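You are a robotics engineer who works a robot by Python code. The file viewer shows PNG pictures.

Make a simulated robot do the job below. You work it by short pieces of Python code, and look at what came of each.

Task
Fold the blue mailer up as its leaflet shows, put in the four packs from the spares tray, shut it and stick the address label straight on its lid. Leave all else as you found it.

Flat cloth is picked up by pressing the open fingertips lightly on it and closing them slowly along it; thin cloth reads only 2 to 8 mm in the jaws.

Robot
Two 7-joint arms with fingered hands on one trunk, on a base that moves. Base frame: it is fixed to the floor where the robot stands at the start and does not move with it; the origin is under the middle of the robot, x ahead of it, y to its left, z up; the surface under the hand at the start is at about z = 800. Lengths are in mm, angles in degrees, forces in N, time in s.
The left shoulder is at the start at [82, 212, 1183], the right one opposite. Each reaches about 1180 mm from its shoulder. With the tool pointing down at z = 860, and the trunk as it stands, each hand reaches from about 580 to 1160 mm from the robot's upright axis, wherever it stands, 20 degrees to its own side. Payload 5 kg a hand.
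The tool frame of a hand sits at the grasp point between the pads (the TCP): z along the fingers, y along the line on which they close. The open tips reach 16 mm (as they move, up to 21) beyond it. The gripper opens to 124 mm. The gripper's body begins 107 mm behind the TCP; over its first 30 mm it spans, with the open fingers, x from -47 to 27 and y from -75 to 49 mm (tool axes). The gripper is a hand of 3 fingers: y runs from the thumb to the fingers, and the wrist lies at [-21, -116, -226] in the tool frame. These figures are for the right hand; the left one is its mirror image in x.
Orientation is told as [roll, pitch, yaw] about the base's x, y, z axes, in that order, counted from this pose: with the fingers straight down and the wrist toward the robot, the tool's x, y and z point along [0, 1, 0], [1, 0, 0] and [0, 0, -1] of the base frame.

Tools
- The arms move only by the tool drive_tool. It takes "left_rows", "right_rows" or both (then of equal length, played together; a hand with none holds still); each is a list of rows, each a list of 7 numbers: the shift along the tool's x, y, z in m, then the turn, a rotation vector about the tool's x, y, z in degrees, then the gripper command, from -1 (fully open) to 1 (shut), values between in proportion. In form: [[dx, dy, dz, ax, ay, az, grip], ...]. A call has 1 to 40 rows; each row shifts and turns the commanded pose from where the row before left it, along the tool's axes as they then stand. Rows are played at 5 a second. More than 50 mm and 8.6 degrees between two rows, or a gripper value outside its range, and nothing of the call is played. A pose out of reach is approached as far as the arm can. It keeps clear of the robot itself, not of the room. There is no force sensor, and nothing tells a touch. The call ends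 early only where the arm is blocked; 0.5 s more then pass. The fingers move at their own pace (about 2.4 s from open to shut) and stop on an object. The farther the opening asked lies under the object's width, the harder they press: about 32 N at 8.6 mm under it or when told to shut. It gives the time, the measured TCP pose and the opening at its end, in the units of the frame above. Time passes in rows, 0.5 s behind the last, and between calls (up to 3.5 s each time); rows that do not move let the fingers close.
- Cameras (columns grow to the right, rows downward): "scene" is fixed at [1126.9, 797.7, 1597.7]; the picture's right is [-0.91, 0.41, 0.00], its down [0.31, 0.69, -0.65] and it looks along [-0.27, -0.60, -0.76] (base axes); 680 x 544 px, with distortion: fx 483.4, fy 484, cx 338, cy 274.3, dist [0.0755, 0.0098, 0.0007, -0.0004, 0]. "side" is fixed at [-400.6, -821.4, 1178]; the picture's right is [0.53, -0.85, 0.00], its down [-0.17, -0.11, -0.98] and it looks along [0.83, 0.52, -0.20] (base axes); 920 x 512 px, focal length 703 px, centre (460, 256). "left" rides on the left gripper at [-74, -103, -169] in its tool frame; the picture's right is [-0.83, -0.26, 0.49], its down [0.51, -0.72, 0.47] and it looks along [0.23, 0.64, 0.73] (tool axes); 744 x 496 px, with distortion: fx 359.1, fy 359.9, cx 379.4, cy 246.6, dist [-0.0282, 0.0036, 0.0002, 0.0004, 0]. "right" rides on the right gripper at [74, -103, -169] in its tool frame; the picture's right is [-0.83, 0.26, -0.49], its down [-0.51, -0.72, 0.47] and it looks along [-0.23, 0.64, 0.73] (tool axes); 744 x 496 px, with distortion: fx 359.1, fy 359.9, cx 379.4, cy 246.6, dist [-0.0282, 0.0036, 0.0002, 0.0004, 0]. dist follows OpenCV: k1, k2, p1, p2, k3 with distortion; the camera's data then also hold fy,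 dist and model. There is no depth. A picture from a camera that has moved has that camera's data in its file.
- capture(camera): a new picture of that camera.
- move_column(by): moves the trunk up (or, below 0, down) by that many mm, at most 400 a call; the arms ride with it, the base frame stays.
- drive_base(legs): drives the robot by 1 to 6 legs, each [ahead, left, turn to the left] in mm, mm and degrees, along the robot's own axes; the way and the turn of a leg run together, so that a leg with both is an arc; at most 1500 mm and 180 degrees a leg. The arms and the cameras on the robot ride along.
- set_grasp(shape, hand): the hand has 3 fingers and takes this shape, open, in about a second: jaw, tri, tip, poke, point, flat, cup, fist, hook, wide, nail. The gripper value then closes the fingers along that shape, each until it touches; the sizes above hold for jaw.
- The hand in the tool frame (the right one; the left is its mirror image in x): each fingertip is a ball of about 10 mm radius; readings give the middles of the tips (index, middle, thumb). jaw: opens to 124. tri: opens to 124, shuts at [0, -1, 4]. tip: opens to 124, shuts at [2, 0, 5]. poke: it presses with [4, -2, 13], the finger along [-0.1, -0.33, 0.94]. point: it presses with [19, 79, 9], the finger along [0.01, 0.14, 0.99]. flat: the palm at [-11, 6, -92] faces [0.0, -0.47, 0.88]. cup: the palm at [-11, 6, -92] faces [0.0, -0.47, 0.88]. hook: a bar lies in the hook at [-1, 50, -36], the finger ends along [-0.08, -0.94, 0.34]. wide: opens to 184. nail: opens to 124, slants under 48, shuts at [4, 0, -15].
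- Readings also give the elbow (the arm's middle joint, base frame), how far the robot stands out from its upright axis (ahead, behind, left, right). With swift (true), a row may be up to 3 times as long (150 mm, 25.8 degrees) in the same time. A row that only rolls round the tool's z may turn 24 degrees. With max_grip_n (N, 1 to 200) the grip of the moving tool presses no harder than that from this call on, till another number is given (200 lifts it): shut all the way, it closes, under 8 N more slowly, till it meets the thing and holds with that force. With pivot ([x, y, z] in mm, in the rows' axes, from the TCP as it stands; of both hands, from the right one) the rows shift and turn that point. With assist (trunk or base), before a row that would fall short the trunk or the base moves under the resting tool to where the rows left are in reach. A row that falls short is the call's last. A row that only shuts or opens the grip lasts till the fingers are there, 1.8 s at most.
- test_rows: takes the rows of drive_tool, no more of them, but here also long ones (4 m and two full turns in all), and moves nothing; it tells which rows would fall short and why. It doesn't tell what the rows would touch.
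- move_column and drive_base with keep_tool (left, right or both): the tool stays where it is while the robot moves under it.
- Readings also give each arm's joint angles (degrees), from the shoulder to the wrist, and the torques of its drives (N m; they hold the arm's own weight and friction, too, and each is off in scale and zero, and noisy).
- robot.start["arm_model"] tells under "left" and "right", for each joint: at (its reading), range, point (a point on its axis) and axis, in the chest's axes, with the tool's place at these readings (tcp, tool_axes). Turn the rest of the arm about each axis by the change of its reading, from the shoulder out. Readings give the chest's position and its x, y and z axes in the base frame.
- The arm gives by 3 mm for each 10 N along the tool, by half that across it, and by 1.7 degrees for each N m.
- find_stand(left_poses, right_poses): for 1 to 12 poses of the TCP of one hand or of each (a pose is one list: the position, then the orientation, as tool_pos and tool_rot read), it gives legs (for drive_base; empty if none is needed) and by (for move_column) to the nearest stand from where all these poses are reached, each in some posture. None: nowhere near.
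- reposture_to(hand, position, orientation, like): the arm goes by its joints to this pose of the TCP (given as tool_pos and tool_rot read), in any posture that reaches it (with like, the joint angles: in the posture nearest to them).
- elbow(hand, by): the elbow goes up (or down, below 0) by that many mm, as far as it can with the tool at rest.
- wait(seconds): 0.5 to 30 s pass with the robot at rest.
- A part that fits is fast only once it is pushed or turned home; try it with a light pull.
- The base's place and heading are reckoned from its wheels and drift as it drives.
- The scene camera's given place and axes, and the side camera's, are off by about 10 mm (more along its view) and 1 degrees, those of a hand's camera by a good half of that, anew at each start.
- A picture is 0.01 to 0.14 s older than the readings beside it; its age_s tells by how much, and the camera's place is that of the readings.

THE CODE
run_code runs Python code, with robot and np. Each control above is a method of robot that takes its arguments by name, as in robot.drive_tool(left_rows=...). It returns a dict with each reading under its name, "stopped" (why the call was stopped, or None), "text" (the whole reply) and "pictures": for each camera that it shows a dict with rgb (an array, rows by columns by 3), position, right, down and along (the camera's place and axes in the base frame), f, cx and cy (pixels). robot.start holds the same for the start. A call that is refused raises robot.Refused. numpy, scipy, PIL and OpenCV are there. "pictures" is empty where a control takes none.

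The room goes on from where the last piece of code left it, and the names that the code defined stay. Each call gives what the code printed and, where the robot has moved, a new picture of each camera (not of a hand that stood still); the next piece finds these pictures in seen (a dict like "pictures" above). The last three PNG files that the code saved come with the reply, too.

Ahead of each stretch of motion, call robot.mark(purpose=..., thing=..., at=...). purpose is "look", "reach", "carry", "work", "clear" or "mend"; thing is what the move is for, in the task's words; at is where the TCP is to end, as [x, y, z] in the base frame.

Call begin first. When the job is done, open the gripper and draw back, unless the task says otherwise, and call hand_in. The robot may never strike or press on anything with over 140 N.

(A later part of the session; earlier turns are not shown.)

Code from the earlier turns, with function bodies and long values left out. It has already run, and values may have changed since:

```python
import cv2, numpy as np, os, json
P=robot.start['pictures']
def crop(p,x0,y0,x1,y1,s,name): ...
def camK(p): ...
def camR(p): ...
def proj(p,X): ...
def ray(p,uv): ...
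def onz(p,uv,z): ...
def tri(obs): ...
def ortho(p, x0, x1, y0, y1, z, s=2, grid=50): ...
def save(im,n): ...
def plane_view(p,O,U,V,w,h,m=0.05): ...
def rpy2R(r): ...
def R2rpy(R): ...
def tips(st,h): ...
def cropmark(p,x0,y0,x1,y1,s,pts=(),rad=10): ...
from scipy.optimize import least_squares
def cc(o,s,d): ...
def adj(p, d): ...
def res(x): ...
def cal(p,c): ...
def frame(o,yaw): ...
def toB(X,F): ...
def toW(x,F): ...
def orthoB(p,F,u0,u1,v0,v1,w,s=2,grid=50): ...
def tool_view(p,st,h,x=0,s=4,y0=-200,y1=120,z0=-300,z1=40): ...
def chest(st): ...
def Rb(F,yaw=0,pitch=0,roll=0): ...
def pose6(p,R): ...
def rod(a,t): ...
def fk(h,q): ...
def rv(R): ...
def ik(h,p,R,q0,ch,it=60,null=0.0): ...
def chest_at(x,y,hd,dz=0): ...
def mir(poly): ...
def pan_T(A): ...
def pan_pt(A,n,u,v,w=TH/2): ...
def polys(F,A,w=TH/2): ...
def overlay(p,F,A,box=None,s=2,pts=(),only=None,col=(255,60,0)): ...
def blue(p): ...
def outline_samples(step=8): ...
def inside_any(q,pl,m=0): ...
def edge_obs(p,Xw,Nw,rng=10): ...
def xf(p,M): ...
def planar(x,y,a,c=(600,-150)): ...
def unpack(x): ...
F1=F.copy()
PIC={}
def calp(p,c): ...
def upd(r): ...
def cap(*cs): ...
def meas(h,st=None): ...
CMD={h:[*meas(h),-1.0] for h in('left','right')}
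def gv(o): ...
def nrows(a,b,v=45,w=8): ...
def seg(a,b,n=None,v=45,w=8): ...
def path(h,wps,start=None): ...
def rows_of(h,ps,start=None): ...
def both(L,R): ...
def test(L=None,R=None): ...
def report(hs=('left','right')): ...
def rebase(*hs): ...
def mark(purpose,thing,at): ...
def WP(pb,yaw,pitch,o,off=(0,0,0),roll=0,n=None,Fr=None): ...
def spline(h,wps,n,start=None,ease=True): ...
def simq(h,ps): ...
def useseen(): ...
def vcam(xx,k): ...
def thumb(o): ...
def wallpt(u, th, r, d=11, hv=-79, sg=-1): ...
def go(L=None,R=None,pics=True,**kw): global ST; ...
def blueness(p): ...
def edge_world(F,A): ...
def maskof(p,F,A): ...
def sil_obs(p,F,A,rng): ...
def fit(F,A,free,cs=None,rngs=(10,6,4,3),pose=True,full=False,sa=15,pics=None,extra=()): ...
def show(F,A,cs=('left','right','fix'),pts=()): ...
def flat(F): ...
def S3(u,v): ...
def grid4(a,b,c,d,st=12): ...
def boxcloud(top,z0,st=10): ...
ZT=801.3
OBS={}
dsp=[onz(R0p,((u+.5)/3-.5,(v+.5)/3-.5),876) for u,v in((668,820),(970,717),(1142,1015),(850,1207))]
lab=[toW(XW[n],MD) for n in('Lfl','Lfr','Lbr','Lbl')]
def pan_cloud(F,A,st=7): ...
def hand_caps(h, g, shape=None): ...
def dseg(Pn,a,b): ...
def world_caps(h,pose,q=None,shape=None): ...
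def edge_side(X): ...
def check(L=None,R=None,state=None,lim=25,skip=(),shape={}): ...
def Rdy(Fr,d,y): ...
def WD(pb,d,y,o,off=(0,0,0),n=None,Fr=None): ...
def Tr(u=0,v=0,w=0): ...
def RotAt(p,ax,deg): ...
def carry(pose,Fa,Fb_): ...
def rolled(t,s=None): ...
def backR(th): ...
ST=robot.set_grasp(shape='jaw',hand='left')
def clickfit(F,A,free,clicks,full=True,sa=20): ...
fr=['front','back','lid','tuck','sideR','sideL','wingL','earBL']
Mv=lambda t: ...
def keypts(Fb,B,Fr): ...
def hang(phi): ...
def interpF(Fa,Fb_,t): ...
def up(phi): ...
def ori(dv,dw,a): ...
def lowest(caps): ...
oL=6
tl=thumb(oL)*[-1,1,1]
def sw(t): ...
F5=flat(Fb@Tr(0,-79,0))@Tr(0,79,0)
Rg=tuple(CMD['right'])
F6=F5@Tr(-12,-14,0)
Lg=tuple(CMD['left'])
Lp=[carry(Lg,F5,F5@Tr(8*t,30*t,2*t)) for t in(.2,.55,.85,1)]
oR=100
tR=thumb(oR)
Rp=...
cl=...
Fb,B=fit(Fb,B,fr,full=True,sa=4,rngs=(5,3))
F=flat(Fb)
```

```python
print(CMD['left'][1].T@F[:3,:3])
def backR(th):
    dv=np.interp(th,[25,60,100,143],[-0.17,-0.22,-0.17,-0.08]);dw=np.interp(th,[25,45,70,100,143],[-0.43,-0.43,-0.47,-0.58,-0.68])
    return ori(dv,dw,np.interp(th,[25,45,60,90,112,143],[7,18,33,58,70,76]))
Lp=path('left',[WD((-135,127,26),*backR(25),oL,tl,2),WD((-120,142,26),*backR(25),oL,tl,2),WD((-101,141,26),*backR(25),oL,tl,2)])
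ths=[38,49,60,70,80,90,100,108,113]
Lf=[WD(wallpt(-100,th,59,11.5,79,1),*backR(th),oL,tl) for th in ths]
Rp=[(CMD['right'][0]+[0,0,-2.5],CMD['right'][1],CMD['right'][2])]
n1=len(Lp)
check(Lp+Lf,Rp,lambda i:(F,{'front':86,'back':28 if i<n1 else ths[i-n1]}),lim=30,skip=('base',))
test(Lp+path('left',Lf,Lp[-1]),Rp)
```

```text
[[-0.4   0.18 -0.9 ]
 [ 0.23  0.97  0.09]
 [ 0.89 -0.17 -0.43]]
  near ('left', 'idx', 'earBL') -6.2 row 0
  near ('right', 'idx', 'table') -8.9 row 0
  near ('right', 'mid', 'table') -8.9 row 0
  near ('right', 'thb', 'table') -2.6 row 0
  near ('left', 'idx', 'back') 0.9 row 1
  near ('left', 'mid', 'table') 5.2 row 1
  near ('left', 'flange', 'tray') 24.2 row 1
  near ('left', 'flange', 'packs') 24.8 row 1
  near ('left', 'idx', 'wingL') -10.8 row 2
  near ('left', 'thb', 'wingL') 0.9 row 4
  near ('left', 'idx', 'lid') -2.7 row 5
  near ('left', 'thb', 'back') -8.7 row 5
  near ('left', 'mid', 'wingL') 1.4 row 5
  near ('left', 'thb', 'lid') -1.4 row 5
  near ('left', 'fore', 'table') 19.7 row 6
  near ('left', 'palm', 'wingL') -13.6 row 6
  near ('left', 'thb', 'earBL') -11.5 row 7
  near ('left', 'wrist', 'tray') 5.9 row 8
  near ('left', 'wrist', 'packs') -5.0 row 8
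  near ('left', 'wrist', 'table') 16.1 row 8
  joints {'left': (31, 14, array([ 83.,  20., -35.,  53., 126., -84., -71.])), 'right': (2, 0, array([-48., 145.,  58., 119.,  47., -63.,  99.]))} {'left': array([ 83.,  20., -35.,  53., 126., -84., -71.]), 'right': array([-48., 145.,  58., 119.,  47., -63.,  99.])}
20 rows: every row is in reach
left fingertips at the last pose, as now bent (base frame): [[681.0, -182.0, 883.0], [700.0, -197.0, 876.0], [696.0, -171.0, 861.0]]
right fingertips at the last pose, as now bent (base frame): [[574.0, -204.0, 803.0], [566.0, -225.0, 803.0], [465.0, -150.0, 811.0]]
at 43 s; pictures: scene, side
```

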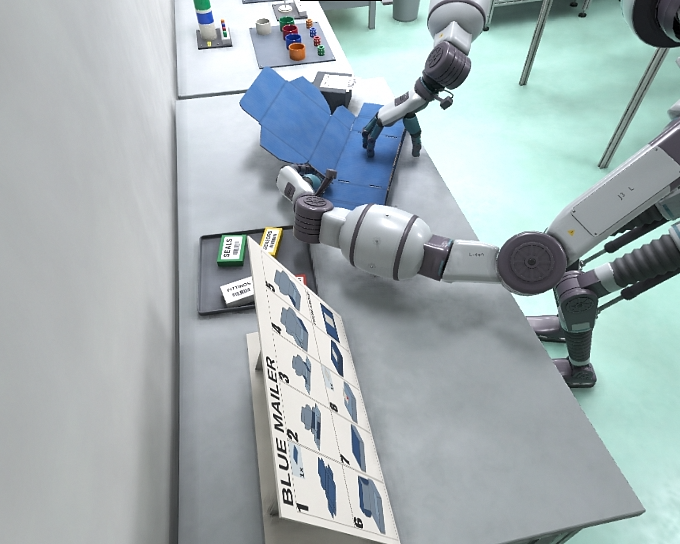

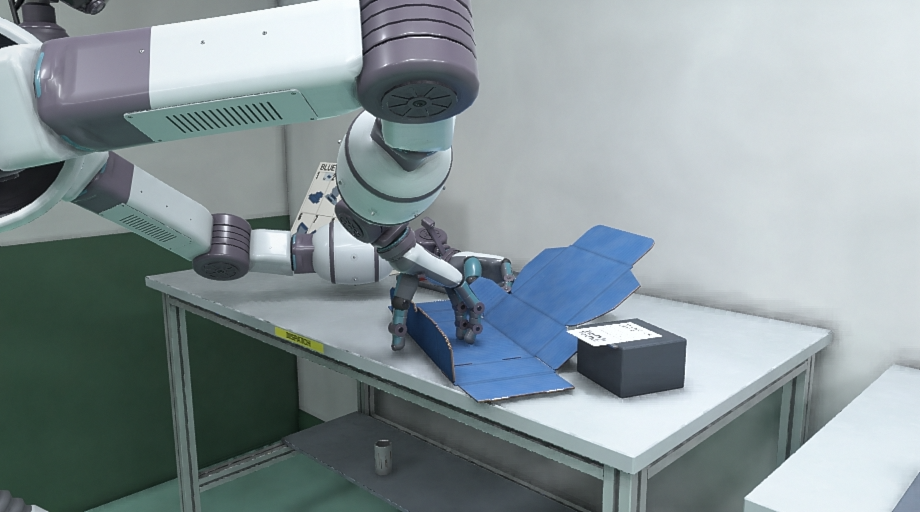

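```python
def backR(th):
    dv=np.interp(th,[25,60,100,143],[-0.15,-0.2,-0.2,-0.1]);dw=np.interp(th,[25,45,70,100,143],[-0.43,-0.46,-0.52,-0.6,-0.68])
    return ori(dv,dw,np.interp(th,[25,45,60,90,112,143],[6,8,15,40,58,72]))
Lp=path('left',[WD((-135,127,26),*backR(25),oL,tl,2),WD((-120,142,26),*backR(25),oL,tl,2),WD((-101,141,26),*backR(25),oL,tl,2)])
Lf=[WD(wallpt(-100,th,59,11.5,79,1),*backR(th),oL,tl) for th in ths]
check(Lp+Lf,Rp,lambda i:(F,{'front':86,'back':28 if i<n1 else ths[i-n1]}),lim=30,skip=('base',))
for i,th in enumerate(ths):
    caps=world_caps('left',Lf[i])
    e=next((e for e in range(0,90,5) if min(dseg(pan_cloud(F,{'back':th,'earBL':e})['earBL'],a,b)-r for n,a,b,r in caps)>0),99)
    w=next((e for e in range(0,90,5) if min(dseg(pan_cloud(F,{'back':th,'wingL':e})['wingL'],a,b)-r for n,a,b,r in caps)>0),99)
    print(th,'ear',e,'wing',w)
```

```text
near ('left', 'idx', 'back') 1.4 row 0
  near ('left', 'idx', 'earBL') -6.6 row 0
  near ('left', 'fore', 'table') 27.3 row 0
  near ('right', 'idx', 'table') -8.9 row 0
  near ('right', 'mid', 'table') -8.9 row 0
  near ('right', 'thb', 'table') -2.6 row 0
  near ('left', 'mid', 'table') 4.8 row 1
  near ('left', 'flange', 'tray') 24.9 row 1
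  near ('left', 'wrist', 'table') 26.8 row 1
  near ('left', 'flange', 'packs') 27.8 row 1
  near ('left', 'idx', 'wingL') -11.4 row 2
  near ('left', 'wrist', 'packs') 15.1 row 3
  near ('left', 'wrist', 'tray') 16.2 row 4
  near ('left', 'thb', 'wingL') 0.9 row 4
  near ('left', 'idx', 'lid') -1.9 row 5
  near ('left', 'thb', 'back') -9.0 row 5
  near ('left', 'thb', 'lid') -1.4 row 5
  near ('left', 'mid', 'wingL') 1.9 row 5
  near ('left', 'palm', 'wingL') -11.8 row 6
  near ('left', 'thb', 'earBL') -11.2 row 9
  joints {'left': (37, 14, array([ 82.,  23., -38.,  57., 125., -78., -60.])), 'right': (2, 0, array([-48., 145.,  58., 119.,  47., -63.,  99.]))} {'left': array([ 82.,  23., -38.,  57., 125., -78., -60.]), 'right': array([-48., 145.,  58., 119.,  47., -63.,  99.])}
38 ear 99 wing 20
49 ear 99 wing 10
60 ear 99 wing 0
70 ear 99 wing 0
80 ear 99 wing 0
90 ear 99 wing 0
100 ear 99 wing 0
108 ear 25 wing 0
113 ear 15 wing 0
at 43 s; pictures: none, as the robot has not moved
```

```python
obsall=np.vstack([OBS['tray'],OBS['packs']])
def evalp(th,dv,dw,a_,o):
    po=WD(wallpt(-100,th,59,11.5,79,1),*ori(dv,dw,a_),o,thumb(o)*[-1,1,1]);caps=world_caps('left',po)
    Tm=np.linalg.inv(F@pan_T({'back':th})['back']);eb=0;wb=0
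    for n,a,b,r in caps:
        Pn=toW(np.linspace(a,b,7),Tm);h=Pn[:,2]-1+r
        m=(Pn[:,0]>-200)&(Pn[:,1]>70)&(Pn[:,1]<152)&(h>1)
        if m.any(): eb=max(eb,np.degrees(np.arctan2(h[m],np.maximum(-119-Pn[m,0],3))).max())
        m=(Pn[:,0]>-185)&(Pn[:,1]>=175)&(h>1)
        if m.any(): wb=max(wb,np.degrees(np.arctan2(h[m],np.maximum(-111-Pn[m,0],3))).max())
    cl=min(dseg(obsall,a,b)-r for n,a,b,r in caps if n in('wrist','flange','palm'));tb_=min(min(a[2],b[2])-r-ZT for n,a,b,r in caps)
    return eb,wb,cl,tb_
for th,os_ in((38,(20,)),(50,(40,)),(62,(55,)),(75,(70,)),(90,(80,)),(113,(80,)),(143,(80,))):
    rs=[]
    for o in os_:
      for dv in(0,-0.1,-0.2,-0.3):
        for dw in(-0.4,-0.46,-0.52,-0.6,-0.68):
            for a_ in range(10,90,12):
                eb,wb,cl,tb_=evalp(th,dv,dw,a_,o)
                if cl>10 and tb_>5: rs.append((round(max(eb,wb*.7)-dv*15+dw*15),dv,dw,a_,o,round(eb),round(wb),round(cl),round(tb_)))
    print(th,sorted(rs)[:4])
```

```text
38 [(51, 0, -0.68, 70, 20, 61, 87, 21, 19), (51, 0, -0.68, 82, 20, 50, 88, 20, 19), (53, -0.1, -0.68, 58, 20, 61, 87, 24, 19), (53, -0.1, -0.68, 70, 20, 50, 87, 20, 19)]
50 [(49, -0.3, -0.6, 34, 40, 53, 62, 32, 29), (51, -0.2, -0.6, 46, 40, 55, 82, 23, 29), (51, 0, -0.68, 82, 40, 56, 88, 39, 30), (52, -0.1, -0.68, 70, 40, 52, 87, 39, 30)]
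62 [(13, -0.3, -0.52, 46, 55, 16, 11, 14, 38), (21, -0.3, -0.6, 46, 55, 26, 15, 37, 38), (26, -0.3, -0.52, 34, 55, 29, 13, 22, 38), (30, -0.2, -0.52, 46, 55, 34, 17, 13, 38)]
75 [(-3, -0.3, -0.68, 58, 70, 0, 4, 72, 46), (-3, -0.3, -0.6, 58, 70, 0, 2, 46, 46), (-3, -0.3, -0.52, 46, 70, 0, 0, 26, 46), (-3, -0.3, -0.52, 58, 70, 0, 0, 22, 45)]
90 [(-9, -0.1, -0.68, 10, 80, 0, 0, 115, 50), (-9, -0.1, -0.68, 22, 80, 0, 0, 105, 51), (-8, -0.1, -0.6, 10, 80, 0, 0, 94, 50), (-8, -0.1, -0.6, 22, 80, 0, 0, 84, 50)]
113 [(-10, 0, -0.68, 22, 80, 0, 0, 117, 50), (-10, 0, -0.68, 34, 80, 0, 0, 106, 50), (-10, 0, -0.68, 46, 80, 0, 0, 97, 50), (-10, 0, -0.68, 58, 80, 0, 0, 91, 50)]
143 [(-10, 0, -0.68, 10, 80, 0, 0, 122, 36), (-10, 0, -0.68, 22, 80, 0, 0, 116, 36), (-10, 0, -0.68, 34, 80, 0, 0, 104, 36), (-10, 0, -0.68, 46, 80, 0, 0, 93, 36)]
at 43 s; pictures: none, as the robot has not moved
```

```python
SCH=np.array([(25,-0.17,-0.43,7,6),(38,-0.27,-0.48,18,16),(50,-0.3,-0.54,32,30),(62,-0.3,-0.56,43,46),(75,-0.26,-0.58,50,62),(90,-0.18,-0.62,52,70),(113,-0.08,-0.66,55,70),(143,-0.03,-0.68,58,70)])
def backP(th,u=-100,r=59,n=None,ths=None):
    dv,dw,a_,o=[np.interp(ths or th,SCH[:,0],SCH[:,k]) for k in(1,2,3,4)]
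    return WD(wallpt(u,th,r,11.5,79,1),*ori(dv,dw,a_),o,thumb(o)*[-1,1,1],n)
o25=ori(-0.17,-0.43,7)
Lp=path('left',[WD((-135,127,27),*o25,oL,tl,2),WD((-120,142,27),*o25,oL,tl,2),WD((-101,141,27),*o25,oL,tl,2)])
n1=len(Lp);ths=[33,39,45,51,57,63,69,76,83,90]
Lf=[backP(th) for th in ths]
print([nrows(a,b,49,8.5) for a,b in zip([Lp[-1]]+Lf,Lf)])
check(Lp+Lf,Rp,lambda i:(F,{'front':86,'back':28 if i<n1 else ths[i-n1]}),lim=22,skip=('base','earBL','back','lid'))
Lp=Lp+path('left',Lf,Lp[-1])
mark('work','blue mailer back wall',Lp[-1][0])
go(Lp,Rp)
```

```text
[2, 1, 1, 1, 1, 1, 1, 1, 1, 1]
  near ('left', 'mid', 'table') 6.0 row 0
  near ('right', 'idx', 'table') -8.9 row 0
  near ('right', 'mid', 'table') -8.9 row 0
  near ('right', 'thb', 'table') -2.6 row 0
  near ('left', 'idx', 'wingL') -10.6 row 2
  near ('left', 'mid', 'wingL') 0.5 row 5
  near ('left', 'wrist', 'tray') 10.3 row 6
  near ('left', 'wrist', 'packs') -0.1 row 6
  near ('left', 'wrist', 'table') 20.9 row 6
  near ('left', 'palm', 'wingL') -20.0 row 7
  near ('left', 'thb', 'wingL') -4.9 row 11
  joints {'left': (26, 11, array([ 94.,  12., -41.,  28., 125., -86., -58.])), 'right': (2, 0, array([-48., 145.,  58., 119.,  47., -63.,  99.]))} {'left': array([ 87.,  20., -40.,  51., 124., -75., -55.]), 'right': array([-48., 145.,  58., 119.,  47., -63.,  99.])}
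t 48.0
left B [-72.7  109.39  89.85] err [ 2.13 -4.87 -1.2 ] rot [ 0.5  0.1 -0.3] open 70.5 q [86.3, 19.4, -39.1, 51.7, 123.2, -75.6, -54.9] elbow [-351. -327.  138.]
   tips [[-39.9, 122.8, 118.5], [-44.8, 142.1, 106.8], [-100.5, 86.0, 58.5]] tool [[-8.2, 44.6, 4.7], [14.9, 43.5, 4.8], [0.0, -47.9, 2.6]] tq [45.95, -1.7, 8.43, 7.5, 2.59, 0.77, -0.79]
right B [ 22.43 -66.25  17.65] err [-1.28 -0.6  10.07] rot [ 1.9 -0.  -0.3] open 100.1 q [-47.3, 144.7, 58.0, 119.9, 45.8, -64.7, 100.5] elbow [ 452. -202.  444.]
   tips [[5.6, -8.4, 11.8], [28.8, -3.4, 12.0], [32.4, -126.9, 16.2]] tool [[7.9, 59.8, 4.7], [-15.8, 61.3, 4.6], [-0.7, -61.4, 2.6]] tq [27.14, 1.51, 9.69, -1.37, 0.27, 0.59, 0.19]
at 48 s; pictures: scene, left, side
```

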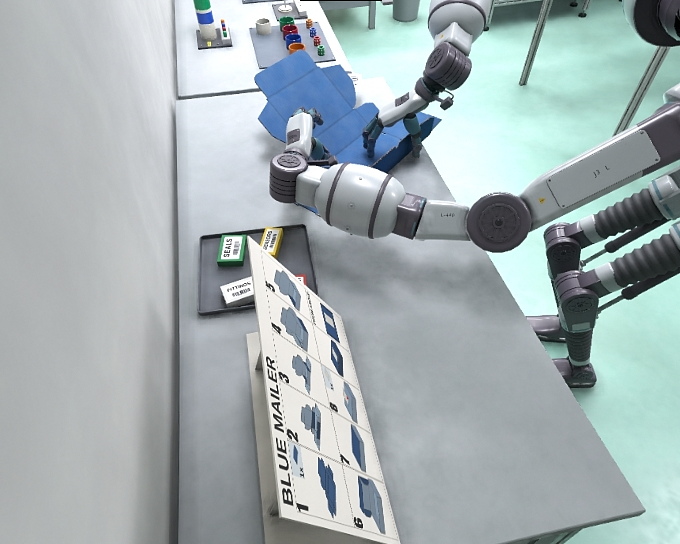

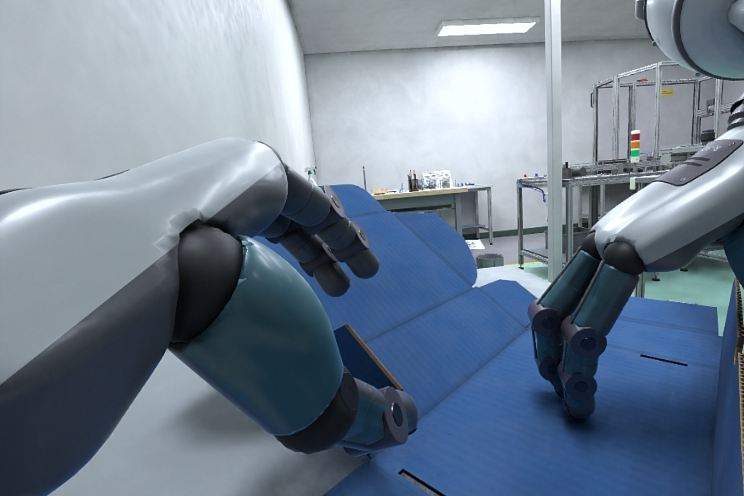

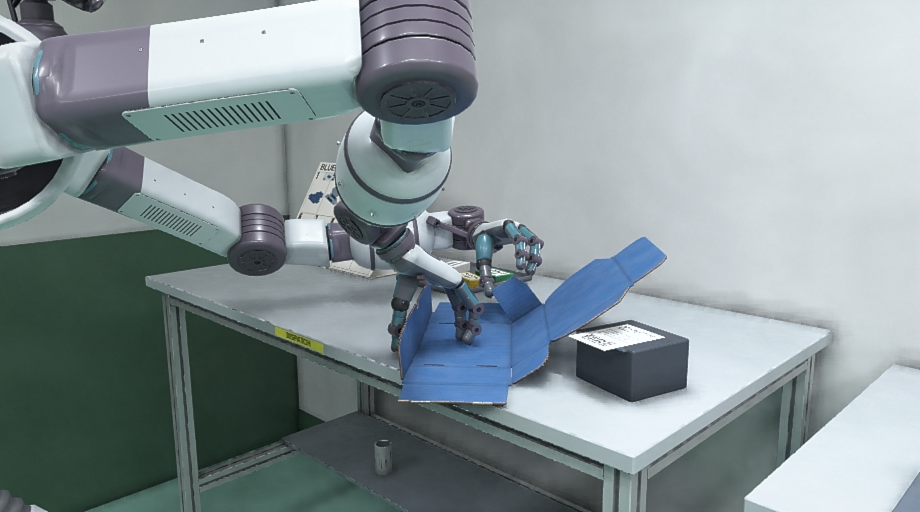

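```python
useseen();cap('right')
a=cv2.resize(P['side']['rgb'][290:420,540:720],None,fx=4,fy=4,interpolation=cv2.INTER_CUBIC)
b=cv2.resize(PIC['side']['rgb'][290:420,540:720],None,fx=4,fy=4,interpolation=cv2.INTER_CUBIC)
save(np.hstack([a,b]),'a.png')
crop(PIC['side'],380,220,700,420,4,'b.png')
save(np.hstack([cv2.resize(PIC['scene']['rgb'][40:230,240:460],None,fx=3.4,fy=3.4,interpolation=cv2.INTER_CUBIC)[:496*1+150],cv2.copyMakeBorder(PIC['right']['rgb'],0,150,0,0,cv2.BORDER_CONSTANT)]),'c.png')
```

```text
at 48 s; pictures: a.png, b.png, c.png
```

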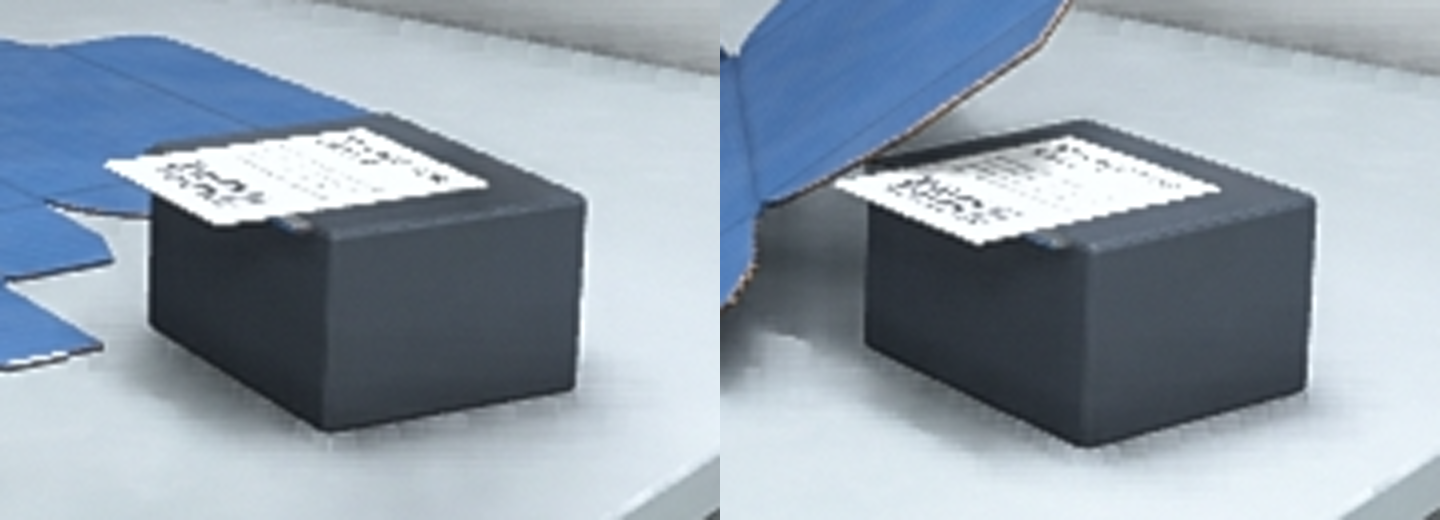

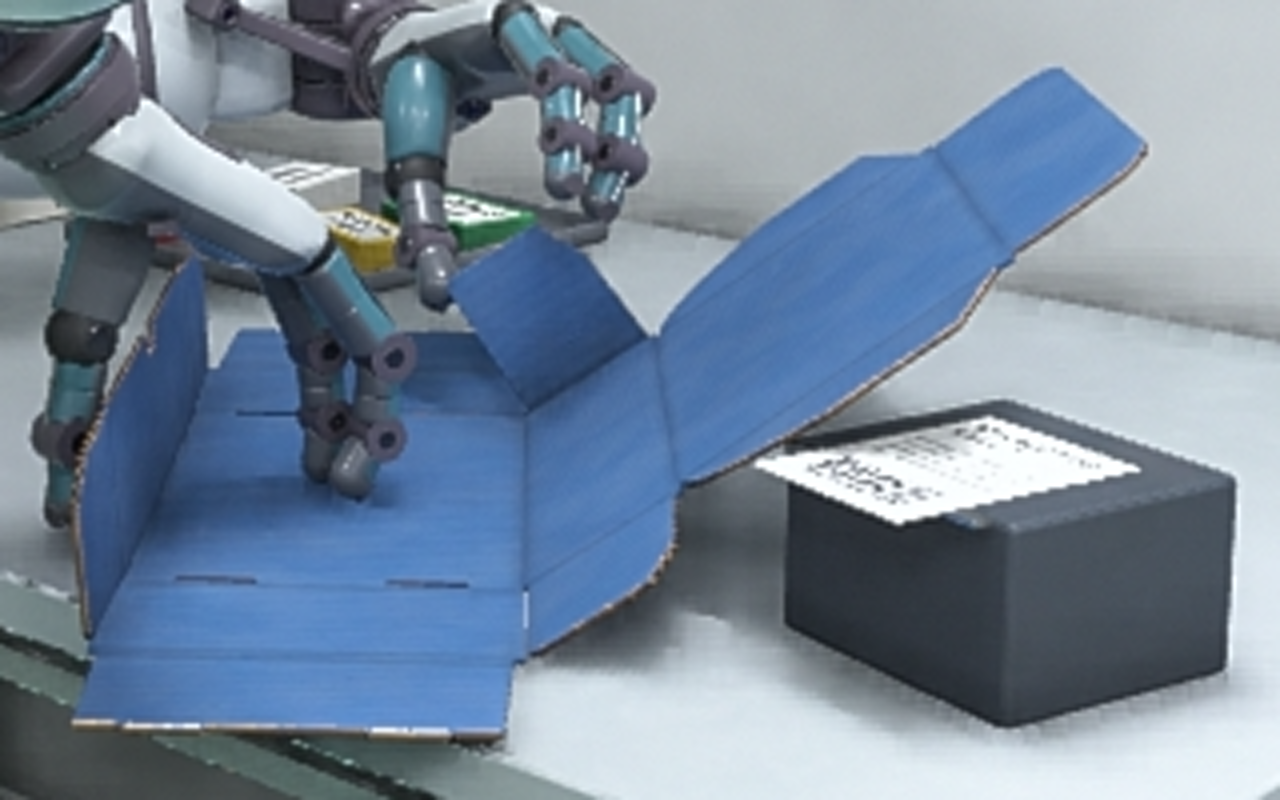

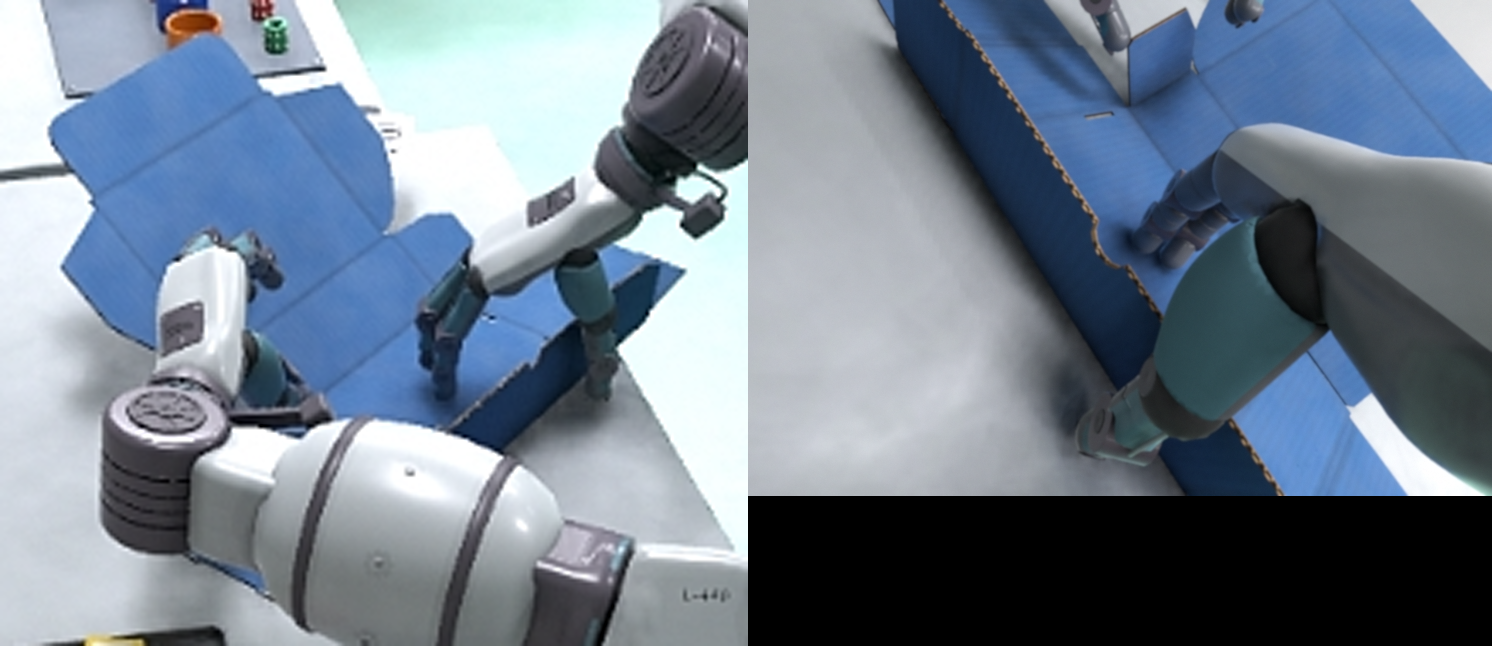

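```python
def S4(u,v,o=(380,220),s=4): return ((u+.5)/s-.5+o[0],(v+.5)/s-.5+o[1])
def C34(u,v): return S4(u,v,(240,40),3.4)
cl=[('side','base',121,79,S4(526,590)),('side','base',-121,79,S4(527,408)),('side','innerR',273.5,-72.5,S4(73,722)),('side','innerR',273.5,72.5,S4(505,733)),('side','lid',-111.5,152,S4(657,338)),('side','lid',111.5,152,S4(680,484)),('side','lid',111.5,306,S4(1013,256)),('side','lid',-111.5,306,S4(930,150)),('side','wingL',-175.5,276,S4(862,156)),('side','innerL',-273.5,-72.5,S4(240,331)),('side','earBL',-194,133,S4(535,228)),('side','earBL',-194,85,S4(455,275)),
('scene','wingL',-175.5,276,C34(62,266)),('scene','wingR',175.5,276,C34(340,85)),('scene','lid',111.5,152,C34(388,234)),('scene','innerR',273.5,-72.5,C34(686,270)),('scene','lid',-111.5,306,C34(91,205)),
('right','base',-121,79,(1129-748,105)),('right','earBL',-194,133,(1187-748,9)),('right','lid',-111.5,152,(1197-748,72)),('right','front',0,-142,(1108-748,262)),('right','sideR',196,79,(1349-748,408)),
('left','lid',111.5,152,(474,287)),('left','earBL',-194,133,(348,324)),('left','innerR',273.5,-72.5,(717,308)),('left','base',121,79,(528,327))]
Fb,B=clickfit(F@RotAt((15,-5,0),(0,0,1),-25),{'front':87,'earBL':60,'back':35},fr,cl,sa=15)
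Fb,B=fit(Fb,B,fr,full=True,sa=4,rngs=(5,3))
Fprev=F.copy();F=flat(Fb)
keypts(Fb,B,F1);print('yaw',np.degrees(np.arctan2(F[1,1],F[0,1])))
print('L tips',toB(tips(ST,'left'),F));print('R tips',toB(tips(ST,'right'),F))
print('edge',[round(float(edge_side(toW(p,Fb)))) for p in((122,-79,0),(-122,-79,0),(194,-79,0),(273,-72,0),(273,72,0),(0,0,0))])
sd=PIC['side']
od=np.array([onz(sd,S4(*q,(540,290)),ZT) for q in((150,325),(328,432),(576,390))]);nd=np.array([onz(sd,S4(q[0]-720,q[1],(540,290)),ZT) for q in((866,346),(1088,447),(1306,390))])
print(toB(od,F1),toB(nd,F1))
c_=(od[0]+od[2])[:2]/2
xd=least_squares(lambda x:(toW(od,planar(*x,c=c_))-nd)[:,:2].ravel(),[0,0,0]).x;print('dispenser moved',xd)
MDISP=planar(*xd,c=c_)
OBS['disp']=boxcloud(toW(np.array(dsp),MDISP),ZT);OBS['label']=grid4(*toW(np.array(lab),MDISP),8)
show(Fb,B)
```

```text
click [13.27 -3.16  0.81  0.29  0.12  2.65] {'front': np.float64(87.6), 'back': np.float64(34.3), 'lid': np.float64(1.9), 'tuck': np.float64(0.0), 'sideR': np.float64(1.9), 'sideL': np.float64(-0.3), 'wingL': np.float64(-0.5), 'earBL': np.float64(83.1)} [0.8 1.7 0.6 0.6 0.6 0.1 0.4 1.  0.4 0.5 1.6 2.2 0.4 1.4 0.8 0.2 2.  4.4 0.6 5.8 5.1 8.8 1.7 2.1 4.5 1.9]
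fit shift [-2.39  0.07 -0.35 -0.15 -0.19 -0.13] {'front': (np.float64(87.9), 23), 'back': (np.float64(34.7), 3), 'lid': (np.float64(2.2), 6), 'tuck': (np.float64(-1.1), 80), 'sideR': (np.float64(2.0), 6), 'sideL': (np.float64(0.5), 7), 'wingL': (np.float64(-0.7), 29), 'earBL': (np.float64(85.8), 26)} n [104, 111, 23, 53] mad 0.42
pose [58.24 12.76  0.65] [  0.12  -0.12 -31.15]
wingL -175.5 219 [  7.73 268.71  82.95]
wingL -175.5 276 [ 31.24 307.71 117.23]
lid -111.5 152 [ 34.62 189.36  43.38]
earBL -194 133 [ -6.71 146.22  93.91]
earBL -169 145 [  7.33 165.88  80.29]
base -122 79 [ -5.31 143.48   1.67]
base -122 -79 [-87.04   8.25   1.28]
base 122 -79 [ 121.79 -117.95    1.62]
base 122 79 [203.51  17.27   2.02]
earFR 194 -81 [ 183.37 -155.26    3.72]
earFL -194 -81 [-148.7    45.43    3.17]
innerR 273 0 [ 291.79 -128.41    7.18]
innerL -273 72 [-138.16  215.58    2.64]
tuck -100 374 [136.44 335.97 175.86]
tuck 100 374 [307.61 232.52 176.14]
yaw -62.181917296877984
L tips [[ -95.57   95.13  118.52]
 [-107.51  111.09  106.81]
 [-137.46   37.96   58.48]]
R tips [[  -3.33   -8.75   11.77]
 [  16.17    4.81   11.96]
 [  66.74 -107.94   16.24]]
edge [23, 208, -31, -86, 7, 167]
[[259.13 103.84  -0.46]
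 [374.88  94.94  -0.46]
 [384.85 200.05  -0.46]] [[277.04  88.92  -0.46]
 [391.69  98.41  -0.46]
 [386.5  203.25  -0.46]]
dispenser moved [-9.72 -5.16  8.78]
at 48 s; pictures: a.png, b.png, c.png
```

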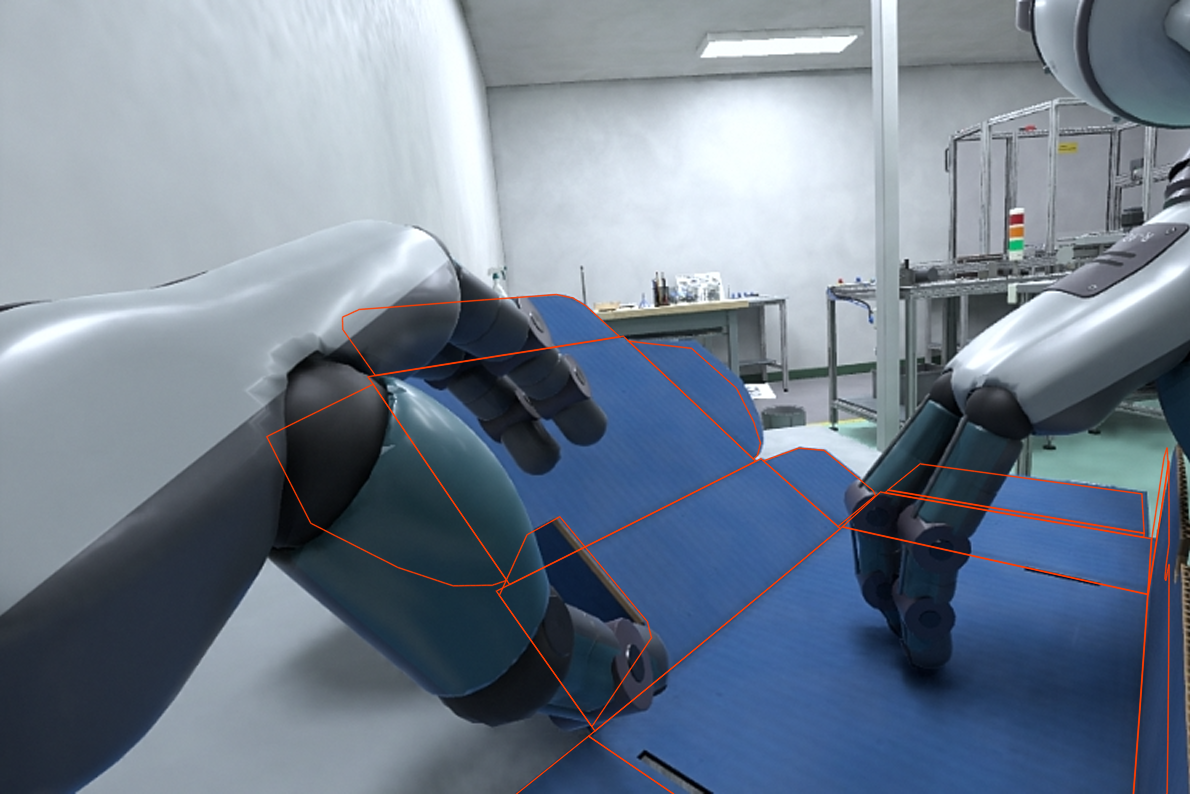

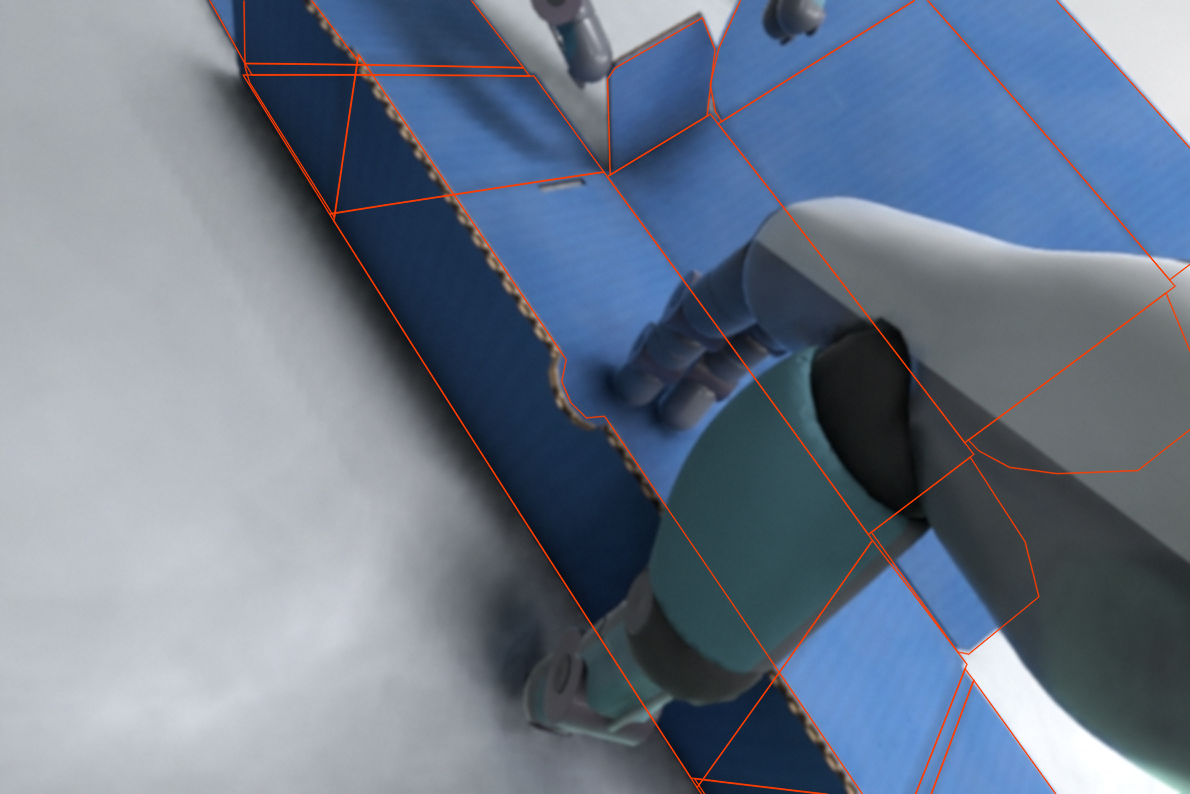

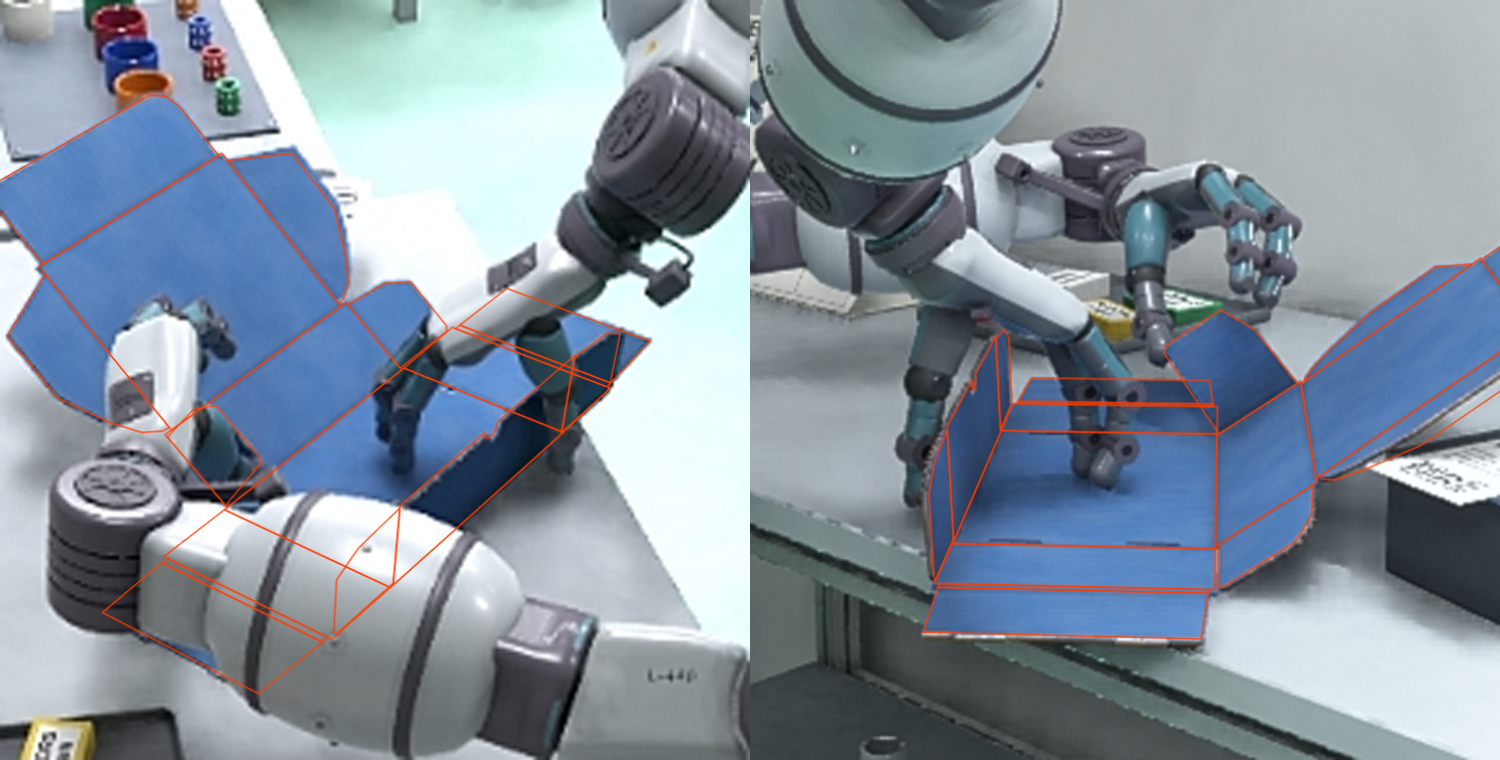

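```python
F7=flat(F1@Tr(0,-38,0))
print(toB(CMD['right'][0],F),R2rpy(CMD['right'][1]),toB(meas('right')[0],F))
Lp=spline('left',[WD((-165,25,100),*ori(-0.25,-0.62,35),80,thumb(80)*[-1,1,1]),WD((-255,35,125),*ori(0,-0.62,0),110,Fr=F7)],9)
g1=WP((44,-81,46),12,0,0)
Rp=path('right',[WP((44,-58,34),22,-1,84,n=2),WP((44,-78,46),14,0,30,n=5),(*g1,5)])
gF=(g1[0],Rb(F),1.0)
def mv(t):
    f=interpF(F@Tr(44,-81,0),F7@Tr(44,-81,0),t);return f@Tr(-44,81,0)
tt=[.06,.18,.33,.5,.67,.82,.94,1]
Rd=[(toW((44,-81,46),mv(t)),Rb(mv(t),12-9*t),1.0) for t in tt]
n1=len(Rp)
check(Lp,Rp+Rd,lambda i:(F if i<n1 else mv(tt[i-n1]),{**B}),lim=22,skip=('front',))
test(Lp,Rp+Rd)
for t in(0,.3,.6,1):
    c=pan_cloud(mv(t),B);ob=np.vstack([OBS['disp'],OBS['label'],OBS['tray'],OBS['packs']])
    from scipy.spatial import cKDTree
    kd=cKDTree(ob);print(t,sorted((round(kd.query(v)[0].min()),n) for n,v in c.items())[:3])
```

```text
[ 35.27 -54.7    7.59] [ -0.     3.   -30.71] [ 34.32 -55.74  17.65]
  near ('right', 'idx', 'base') 4.4 row 0
  near ('right', 'idx', 'table') 5.5 row 0
  near ('right', 'mid', 'base') 4.3 row 0
  near ('right', 'mid', 'table') 5.5 row 0
  joints {'left': (16, 3, array([102.,  11., -46.,  24., 122., -99., -53.])), 'right': (0, 4, array([-47., 147.,  60., 123.,  50., -77., 113.]))} {'left': array([ 72.,  71., -49., 109.,  97., -32.,  39.]), 'right': array([-48., 142.,  62., 130.,  43., -72., 102.])}
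20 rows: every row is in reach
left fingertips at the last pose, as now bent (base frame): [[752.0, 33.0, 930.0], [760.0, 46.0, 911.0], [677.0, 87.0, 924.0]]
right fingertips at the last pose, as now bent (base frame): [[526.0, -153.0, 844.0], [516.0, -175.0, 844.0], [416.0, -103.0, 846.0]]
0 [(2, 'wingR'), (25, 'lid'), (45, 'earBR')]
0.3 [(10, 'wingR'), (42, 'earBR'), (44, 'innerL')]
0.6 [(36, 'innerL'), (42, 'wingR'), (48, 'earBR')]
1 [(53, 'innerR'), (87, 'earBR'), (93, 'spineR')]
at 48 s; pictures: scene, side
```

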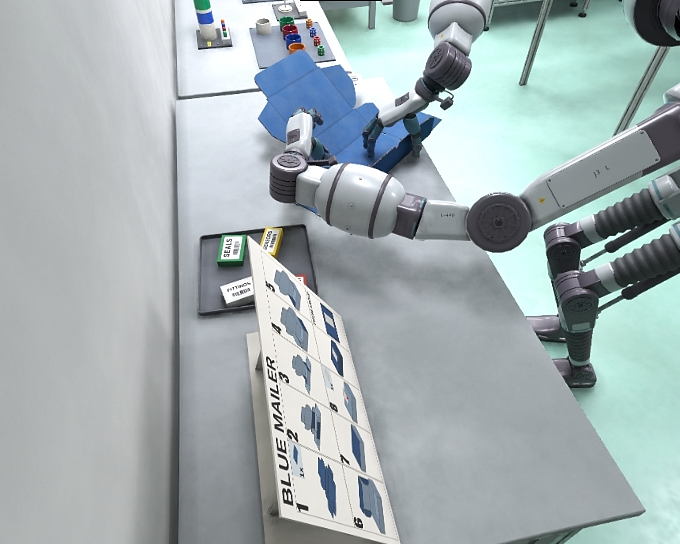

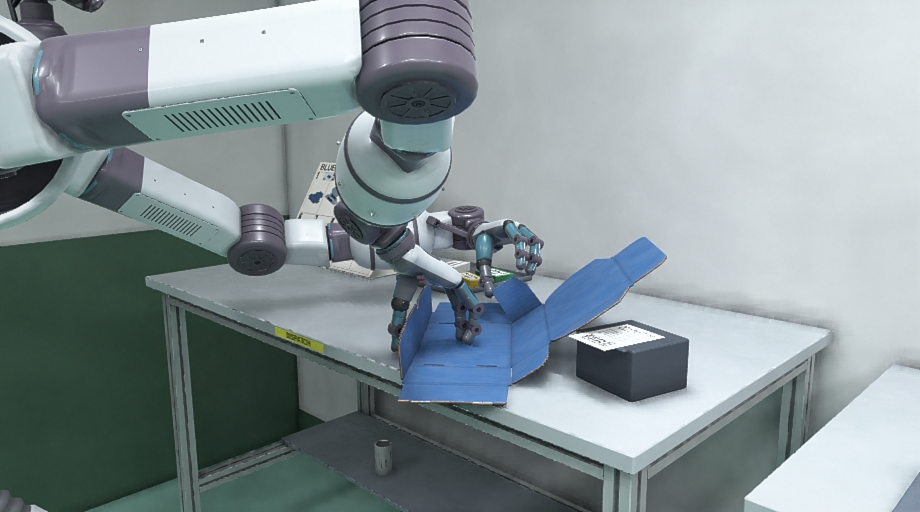

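```python
c0=CMD['left']
Lp=spline('left',[(c0[0]+F[:3,:3]@[-22,-22,32],c0[1],gv(76)),WD((-250,35,125),*ori(0,-0.62,0),110,Fr=F7)],10)
check(Lp,Rp+Rd,lambda i:(F if i<n1 else mv(tt[i-n1]),{**B}),lim=22,skip=('front','base'))
mark('mend','blue mailer',Rd[-1][0])
go(Lp,Rp+Rd,max_grip_n=20)
```

```text
near ('right', 'idx', 'table') 5.5 row 0
  near ('right', 'mid', 'table') 5.5 row 0
  joints {'left': (35, 19, array([ 73.,  71., -49., 109.,  96., -32.,  40.])), 'right': (0, 4, array([-47., 147.,  60., 123.,  50., -77., 113.]))} {'left': array([ 73.,  71., -49., 109.,  96., -32.,  40.]), 'right': array([-48., 142.,  62., 130.,  43., -72., 102.])}
t 53.2
left B [-253.15 -173.27  123.05] err [ 2.5  -0.35 -1.95] rot [ 0.2  0.2 -0.3] open 110.4 q [74.0, 71.2, -49.8, 109.8, 96.5, -31.3, 39.7] elbow [-345. -814.  260.]
   tips [[-278.1, -112.6, 127.9], [-290.8, -121.7, 107.7], [-217.5, -229.0, 121.5]] tool [[-9.6, 64.9, 4.8], [15.9, 63.5, 5.2], [-0.3, -66.1, 2.3]] tq [25.01, 17.14, 16.58, 0.76, 0.53, 2.05, -0.91]
right B [  55.4  -118.87   47.25] err [-0.57  1.26  1.25] rot [ 0.1 -0.  -0.3] open 0.1 q [-47.4, 142.3, 62.7, 130.6, 44.1, -72.7, 102.3] elbow [501. -12. 435.]
   tips [[46.6, -123.5, 42.4], [66.7, -109.8, 44.4], [65.5, -131.8, 45.1]] tool [[9.9, 1.1, 4.8], [-14.4, 1.2, 2.9], [-1.2, -16.4, 2.1]] tq [33.0, 1.39, 15.2, 1.13, -1.02, -0.06, 0.31]
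at 53 s; pictures: scene, right, left, side
```

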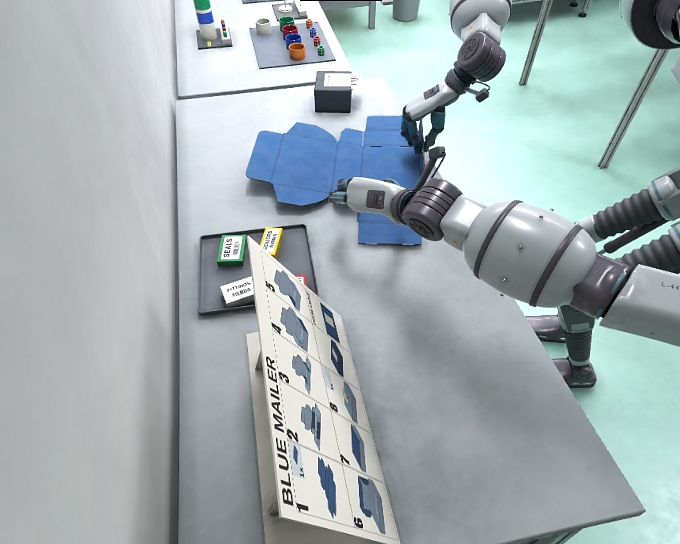

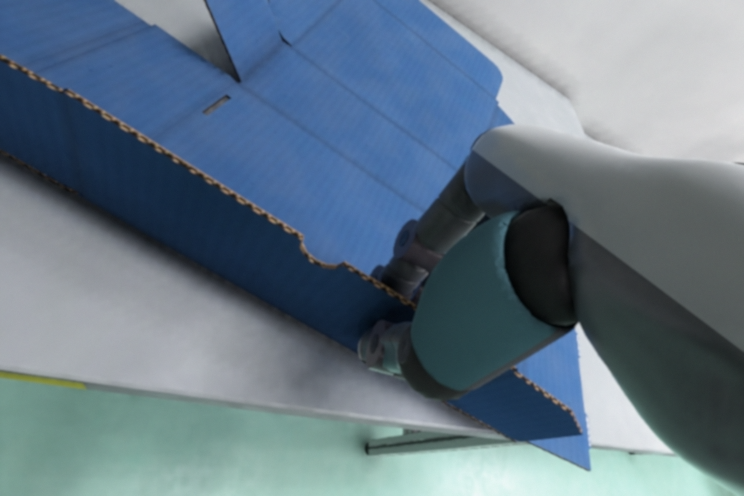

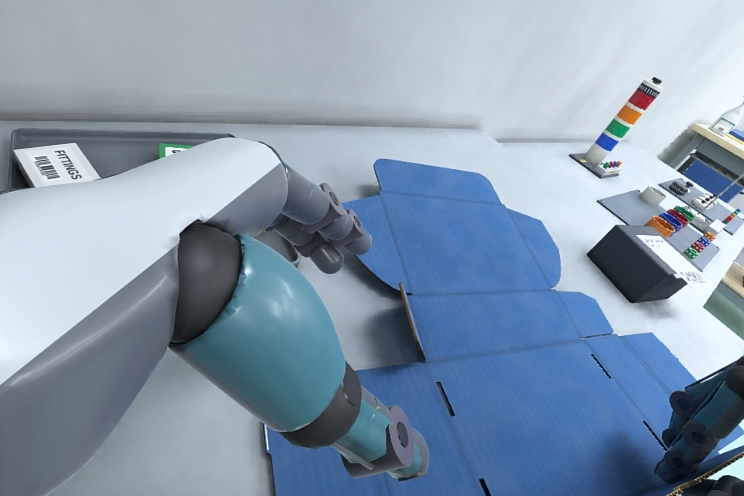

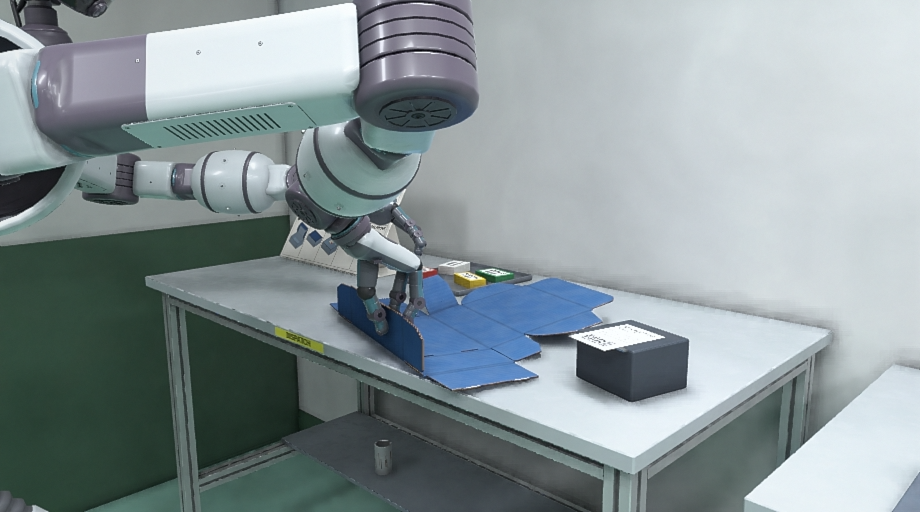

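```python
useseen()
cl=[('left','lid',111.5,152,(553,289)),('left','lid',-111.5,152,(411,293)),('left','base',-121,79,(425,361)),('left','base',121,79,(582,338)),('left','earBL',-194,133,(401,283)),('left','lid',111.5,306,(504,205)),('left','lid',-111.5,306,(379,192)),('left','wingR',175.5,276,(540,221)),
('right','base',-121,79,(239,81)),('right','front',0,-142,(324,268)),('right','innerR',273.5,-72.5,(590,470)),('right','lid',-111.5,152,(290,44)),('right','lid',111.5,306,(497,102)),
('side','innerR',273.5,-72.5,(451,389)),('side','innerR',273.5,72.5,(538,378)),('side','wingR',175.5,276,(603,320)),('side','earBR',194,133,(541,351)),('side','innerL',-273.5,-72.5,(330,305)),('side','earBL',-194,133,(443,275)),
('scene','innerL',-273.5,-72.5,(421,245)),('scene','innerL',-273.5,72.5,(359,243)),('scene','wingR',175.5,276,(297,122)),('scene','innerR',273.5,72.5,(367,116))]
Fb,B=clickfit(F7,{'front':87,'earBL':55,'back':12},fr,cl,sa=15)
Fb,B=fit(Fb,B,fr,full=True,sa=4,rngs=(5,3))
F=flat(Fb)
keypts(Fb,B,F7);print('yaw',np.degrees(np.arctan2(F[1,1],F[0,1])))
print('edge',[round(float(edge_side(toW(p,Fb)))) for p in((122,-79,0),(-122,-79,0),(194,-79,0),(273,-72,0),(273,72,0),(0,0,0))])
show(Fb,B)
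```

```text
click [-10.57  -9.8    7.08  -3.34   0.36   1.83] {'front': np.float64(82.2), 'back': np.float64(13.2), 'lid': np.float64(-1.6), 'tuck': np.float64(0.0), 'sideR': np.float64(-0.5), 'sideL': np.float64(-3.0), 'wingL': np.float64(0.0), 'earBL': np.float64(52.6)} [1.7 3.6 2.5 0.8 0.4 0.6 1.9 0.4 1.4 6.5 0.8 2.2 0.1 2.6 1.  2.7 1.  1.5 6.8 0.6 1.  0.8 1. ]
fit shift [-3.09 -0.13 -3.66  1.18 -0.71 -0.34] {'front': (np.float64(86.8), 7), 'back': (np.float64(12.8), 6), 'lid': (np.float64(-1.4), 7), 'tuck': (np.float64(-1.2), 110), 'sideR': (np.float64(0.8), 2), 'sideL': (np.float64(1.8), 16), 'wingL': (np.float64(-0.4), 17), 'earBL': (np.float64(60.8), 22)} n [97, 114, 104, 47] mad 0.48
pose [-13.67 -10.24   3.45] [-2.14 -0.34  1.51]
wingL -175.5 219 [-194.97  201.96   24.33]
wingL -175.5 276 [-196.51  258.2    33.51]
lid -111.5 152 [-129.19  137.48   14.33]
earBL -194 133 [-172.81  105.57   74.92]
earBL -169 145 [-160.92  121.71   55.76]
base -122 79 [-137.71   65.48    0.82]
base -122 -79 [-133.56  -92.35    6.74]
base 122 -79 [110.35 -85.89   8.07]
base 122 79 [106.2   71.95   2.15]
earFR 194 -81 [182.32 -84.01  10.47]
earFL -194 -81 [-205.54  -94.29    8.35]
innerR 273 0 [259.19  -2.89   7.93]
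innerL -273 72 [-288.43   54.67    4.96]
tuck -100 374 [-123.69  357.02   48.77]
tuck 100 374 [ 76.24 362.32  49.86]
yaw -29.52821185103574
edge [21, 91, 1, -15, 123, 132]
at 53 s; pictures: a.png, b.png, c.png
```

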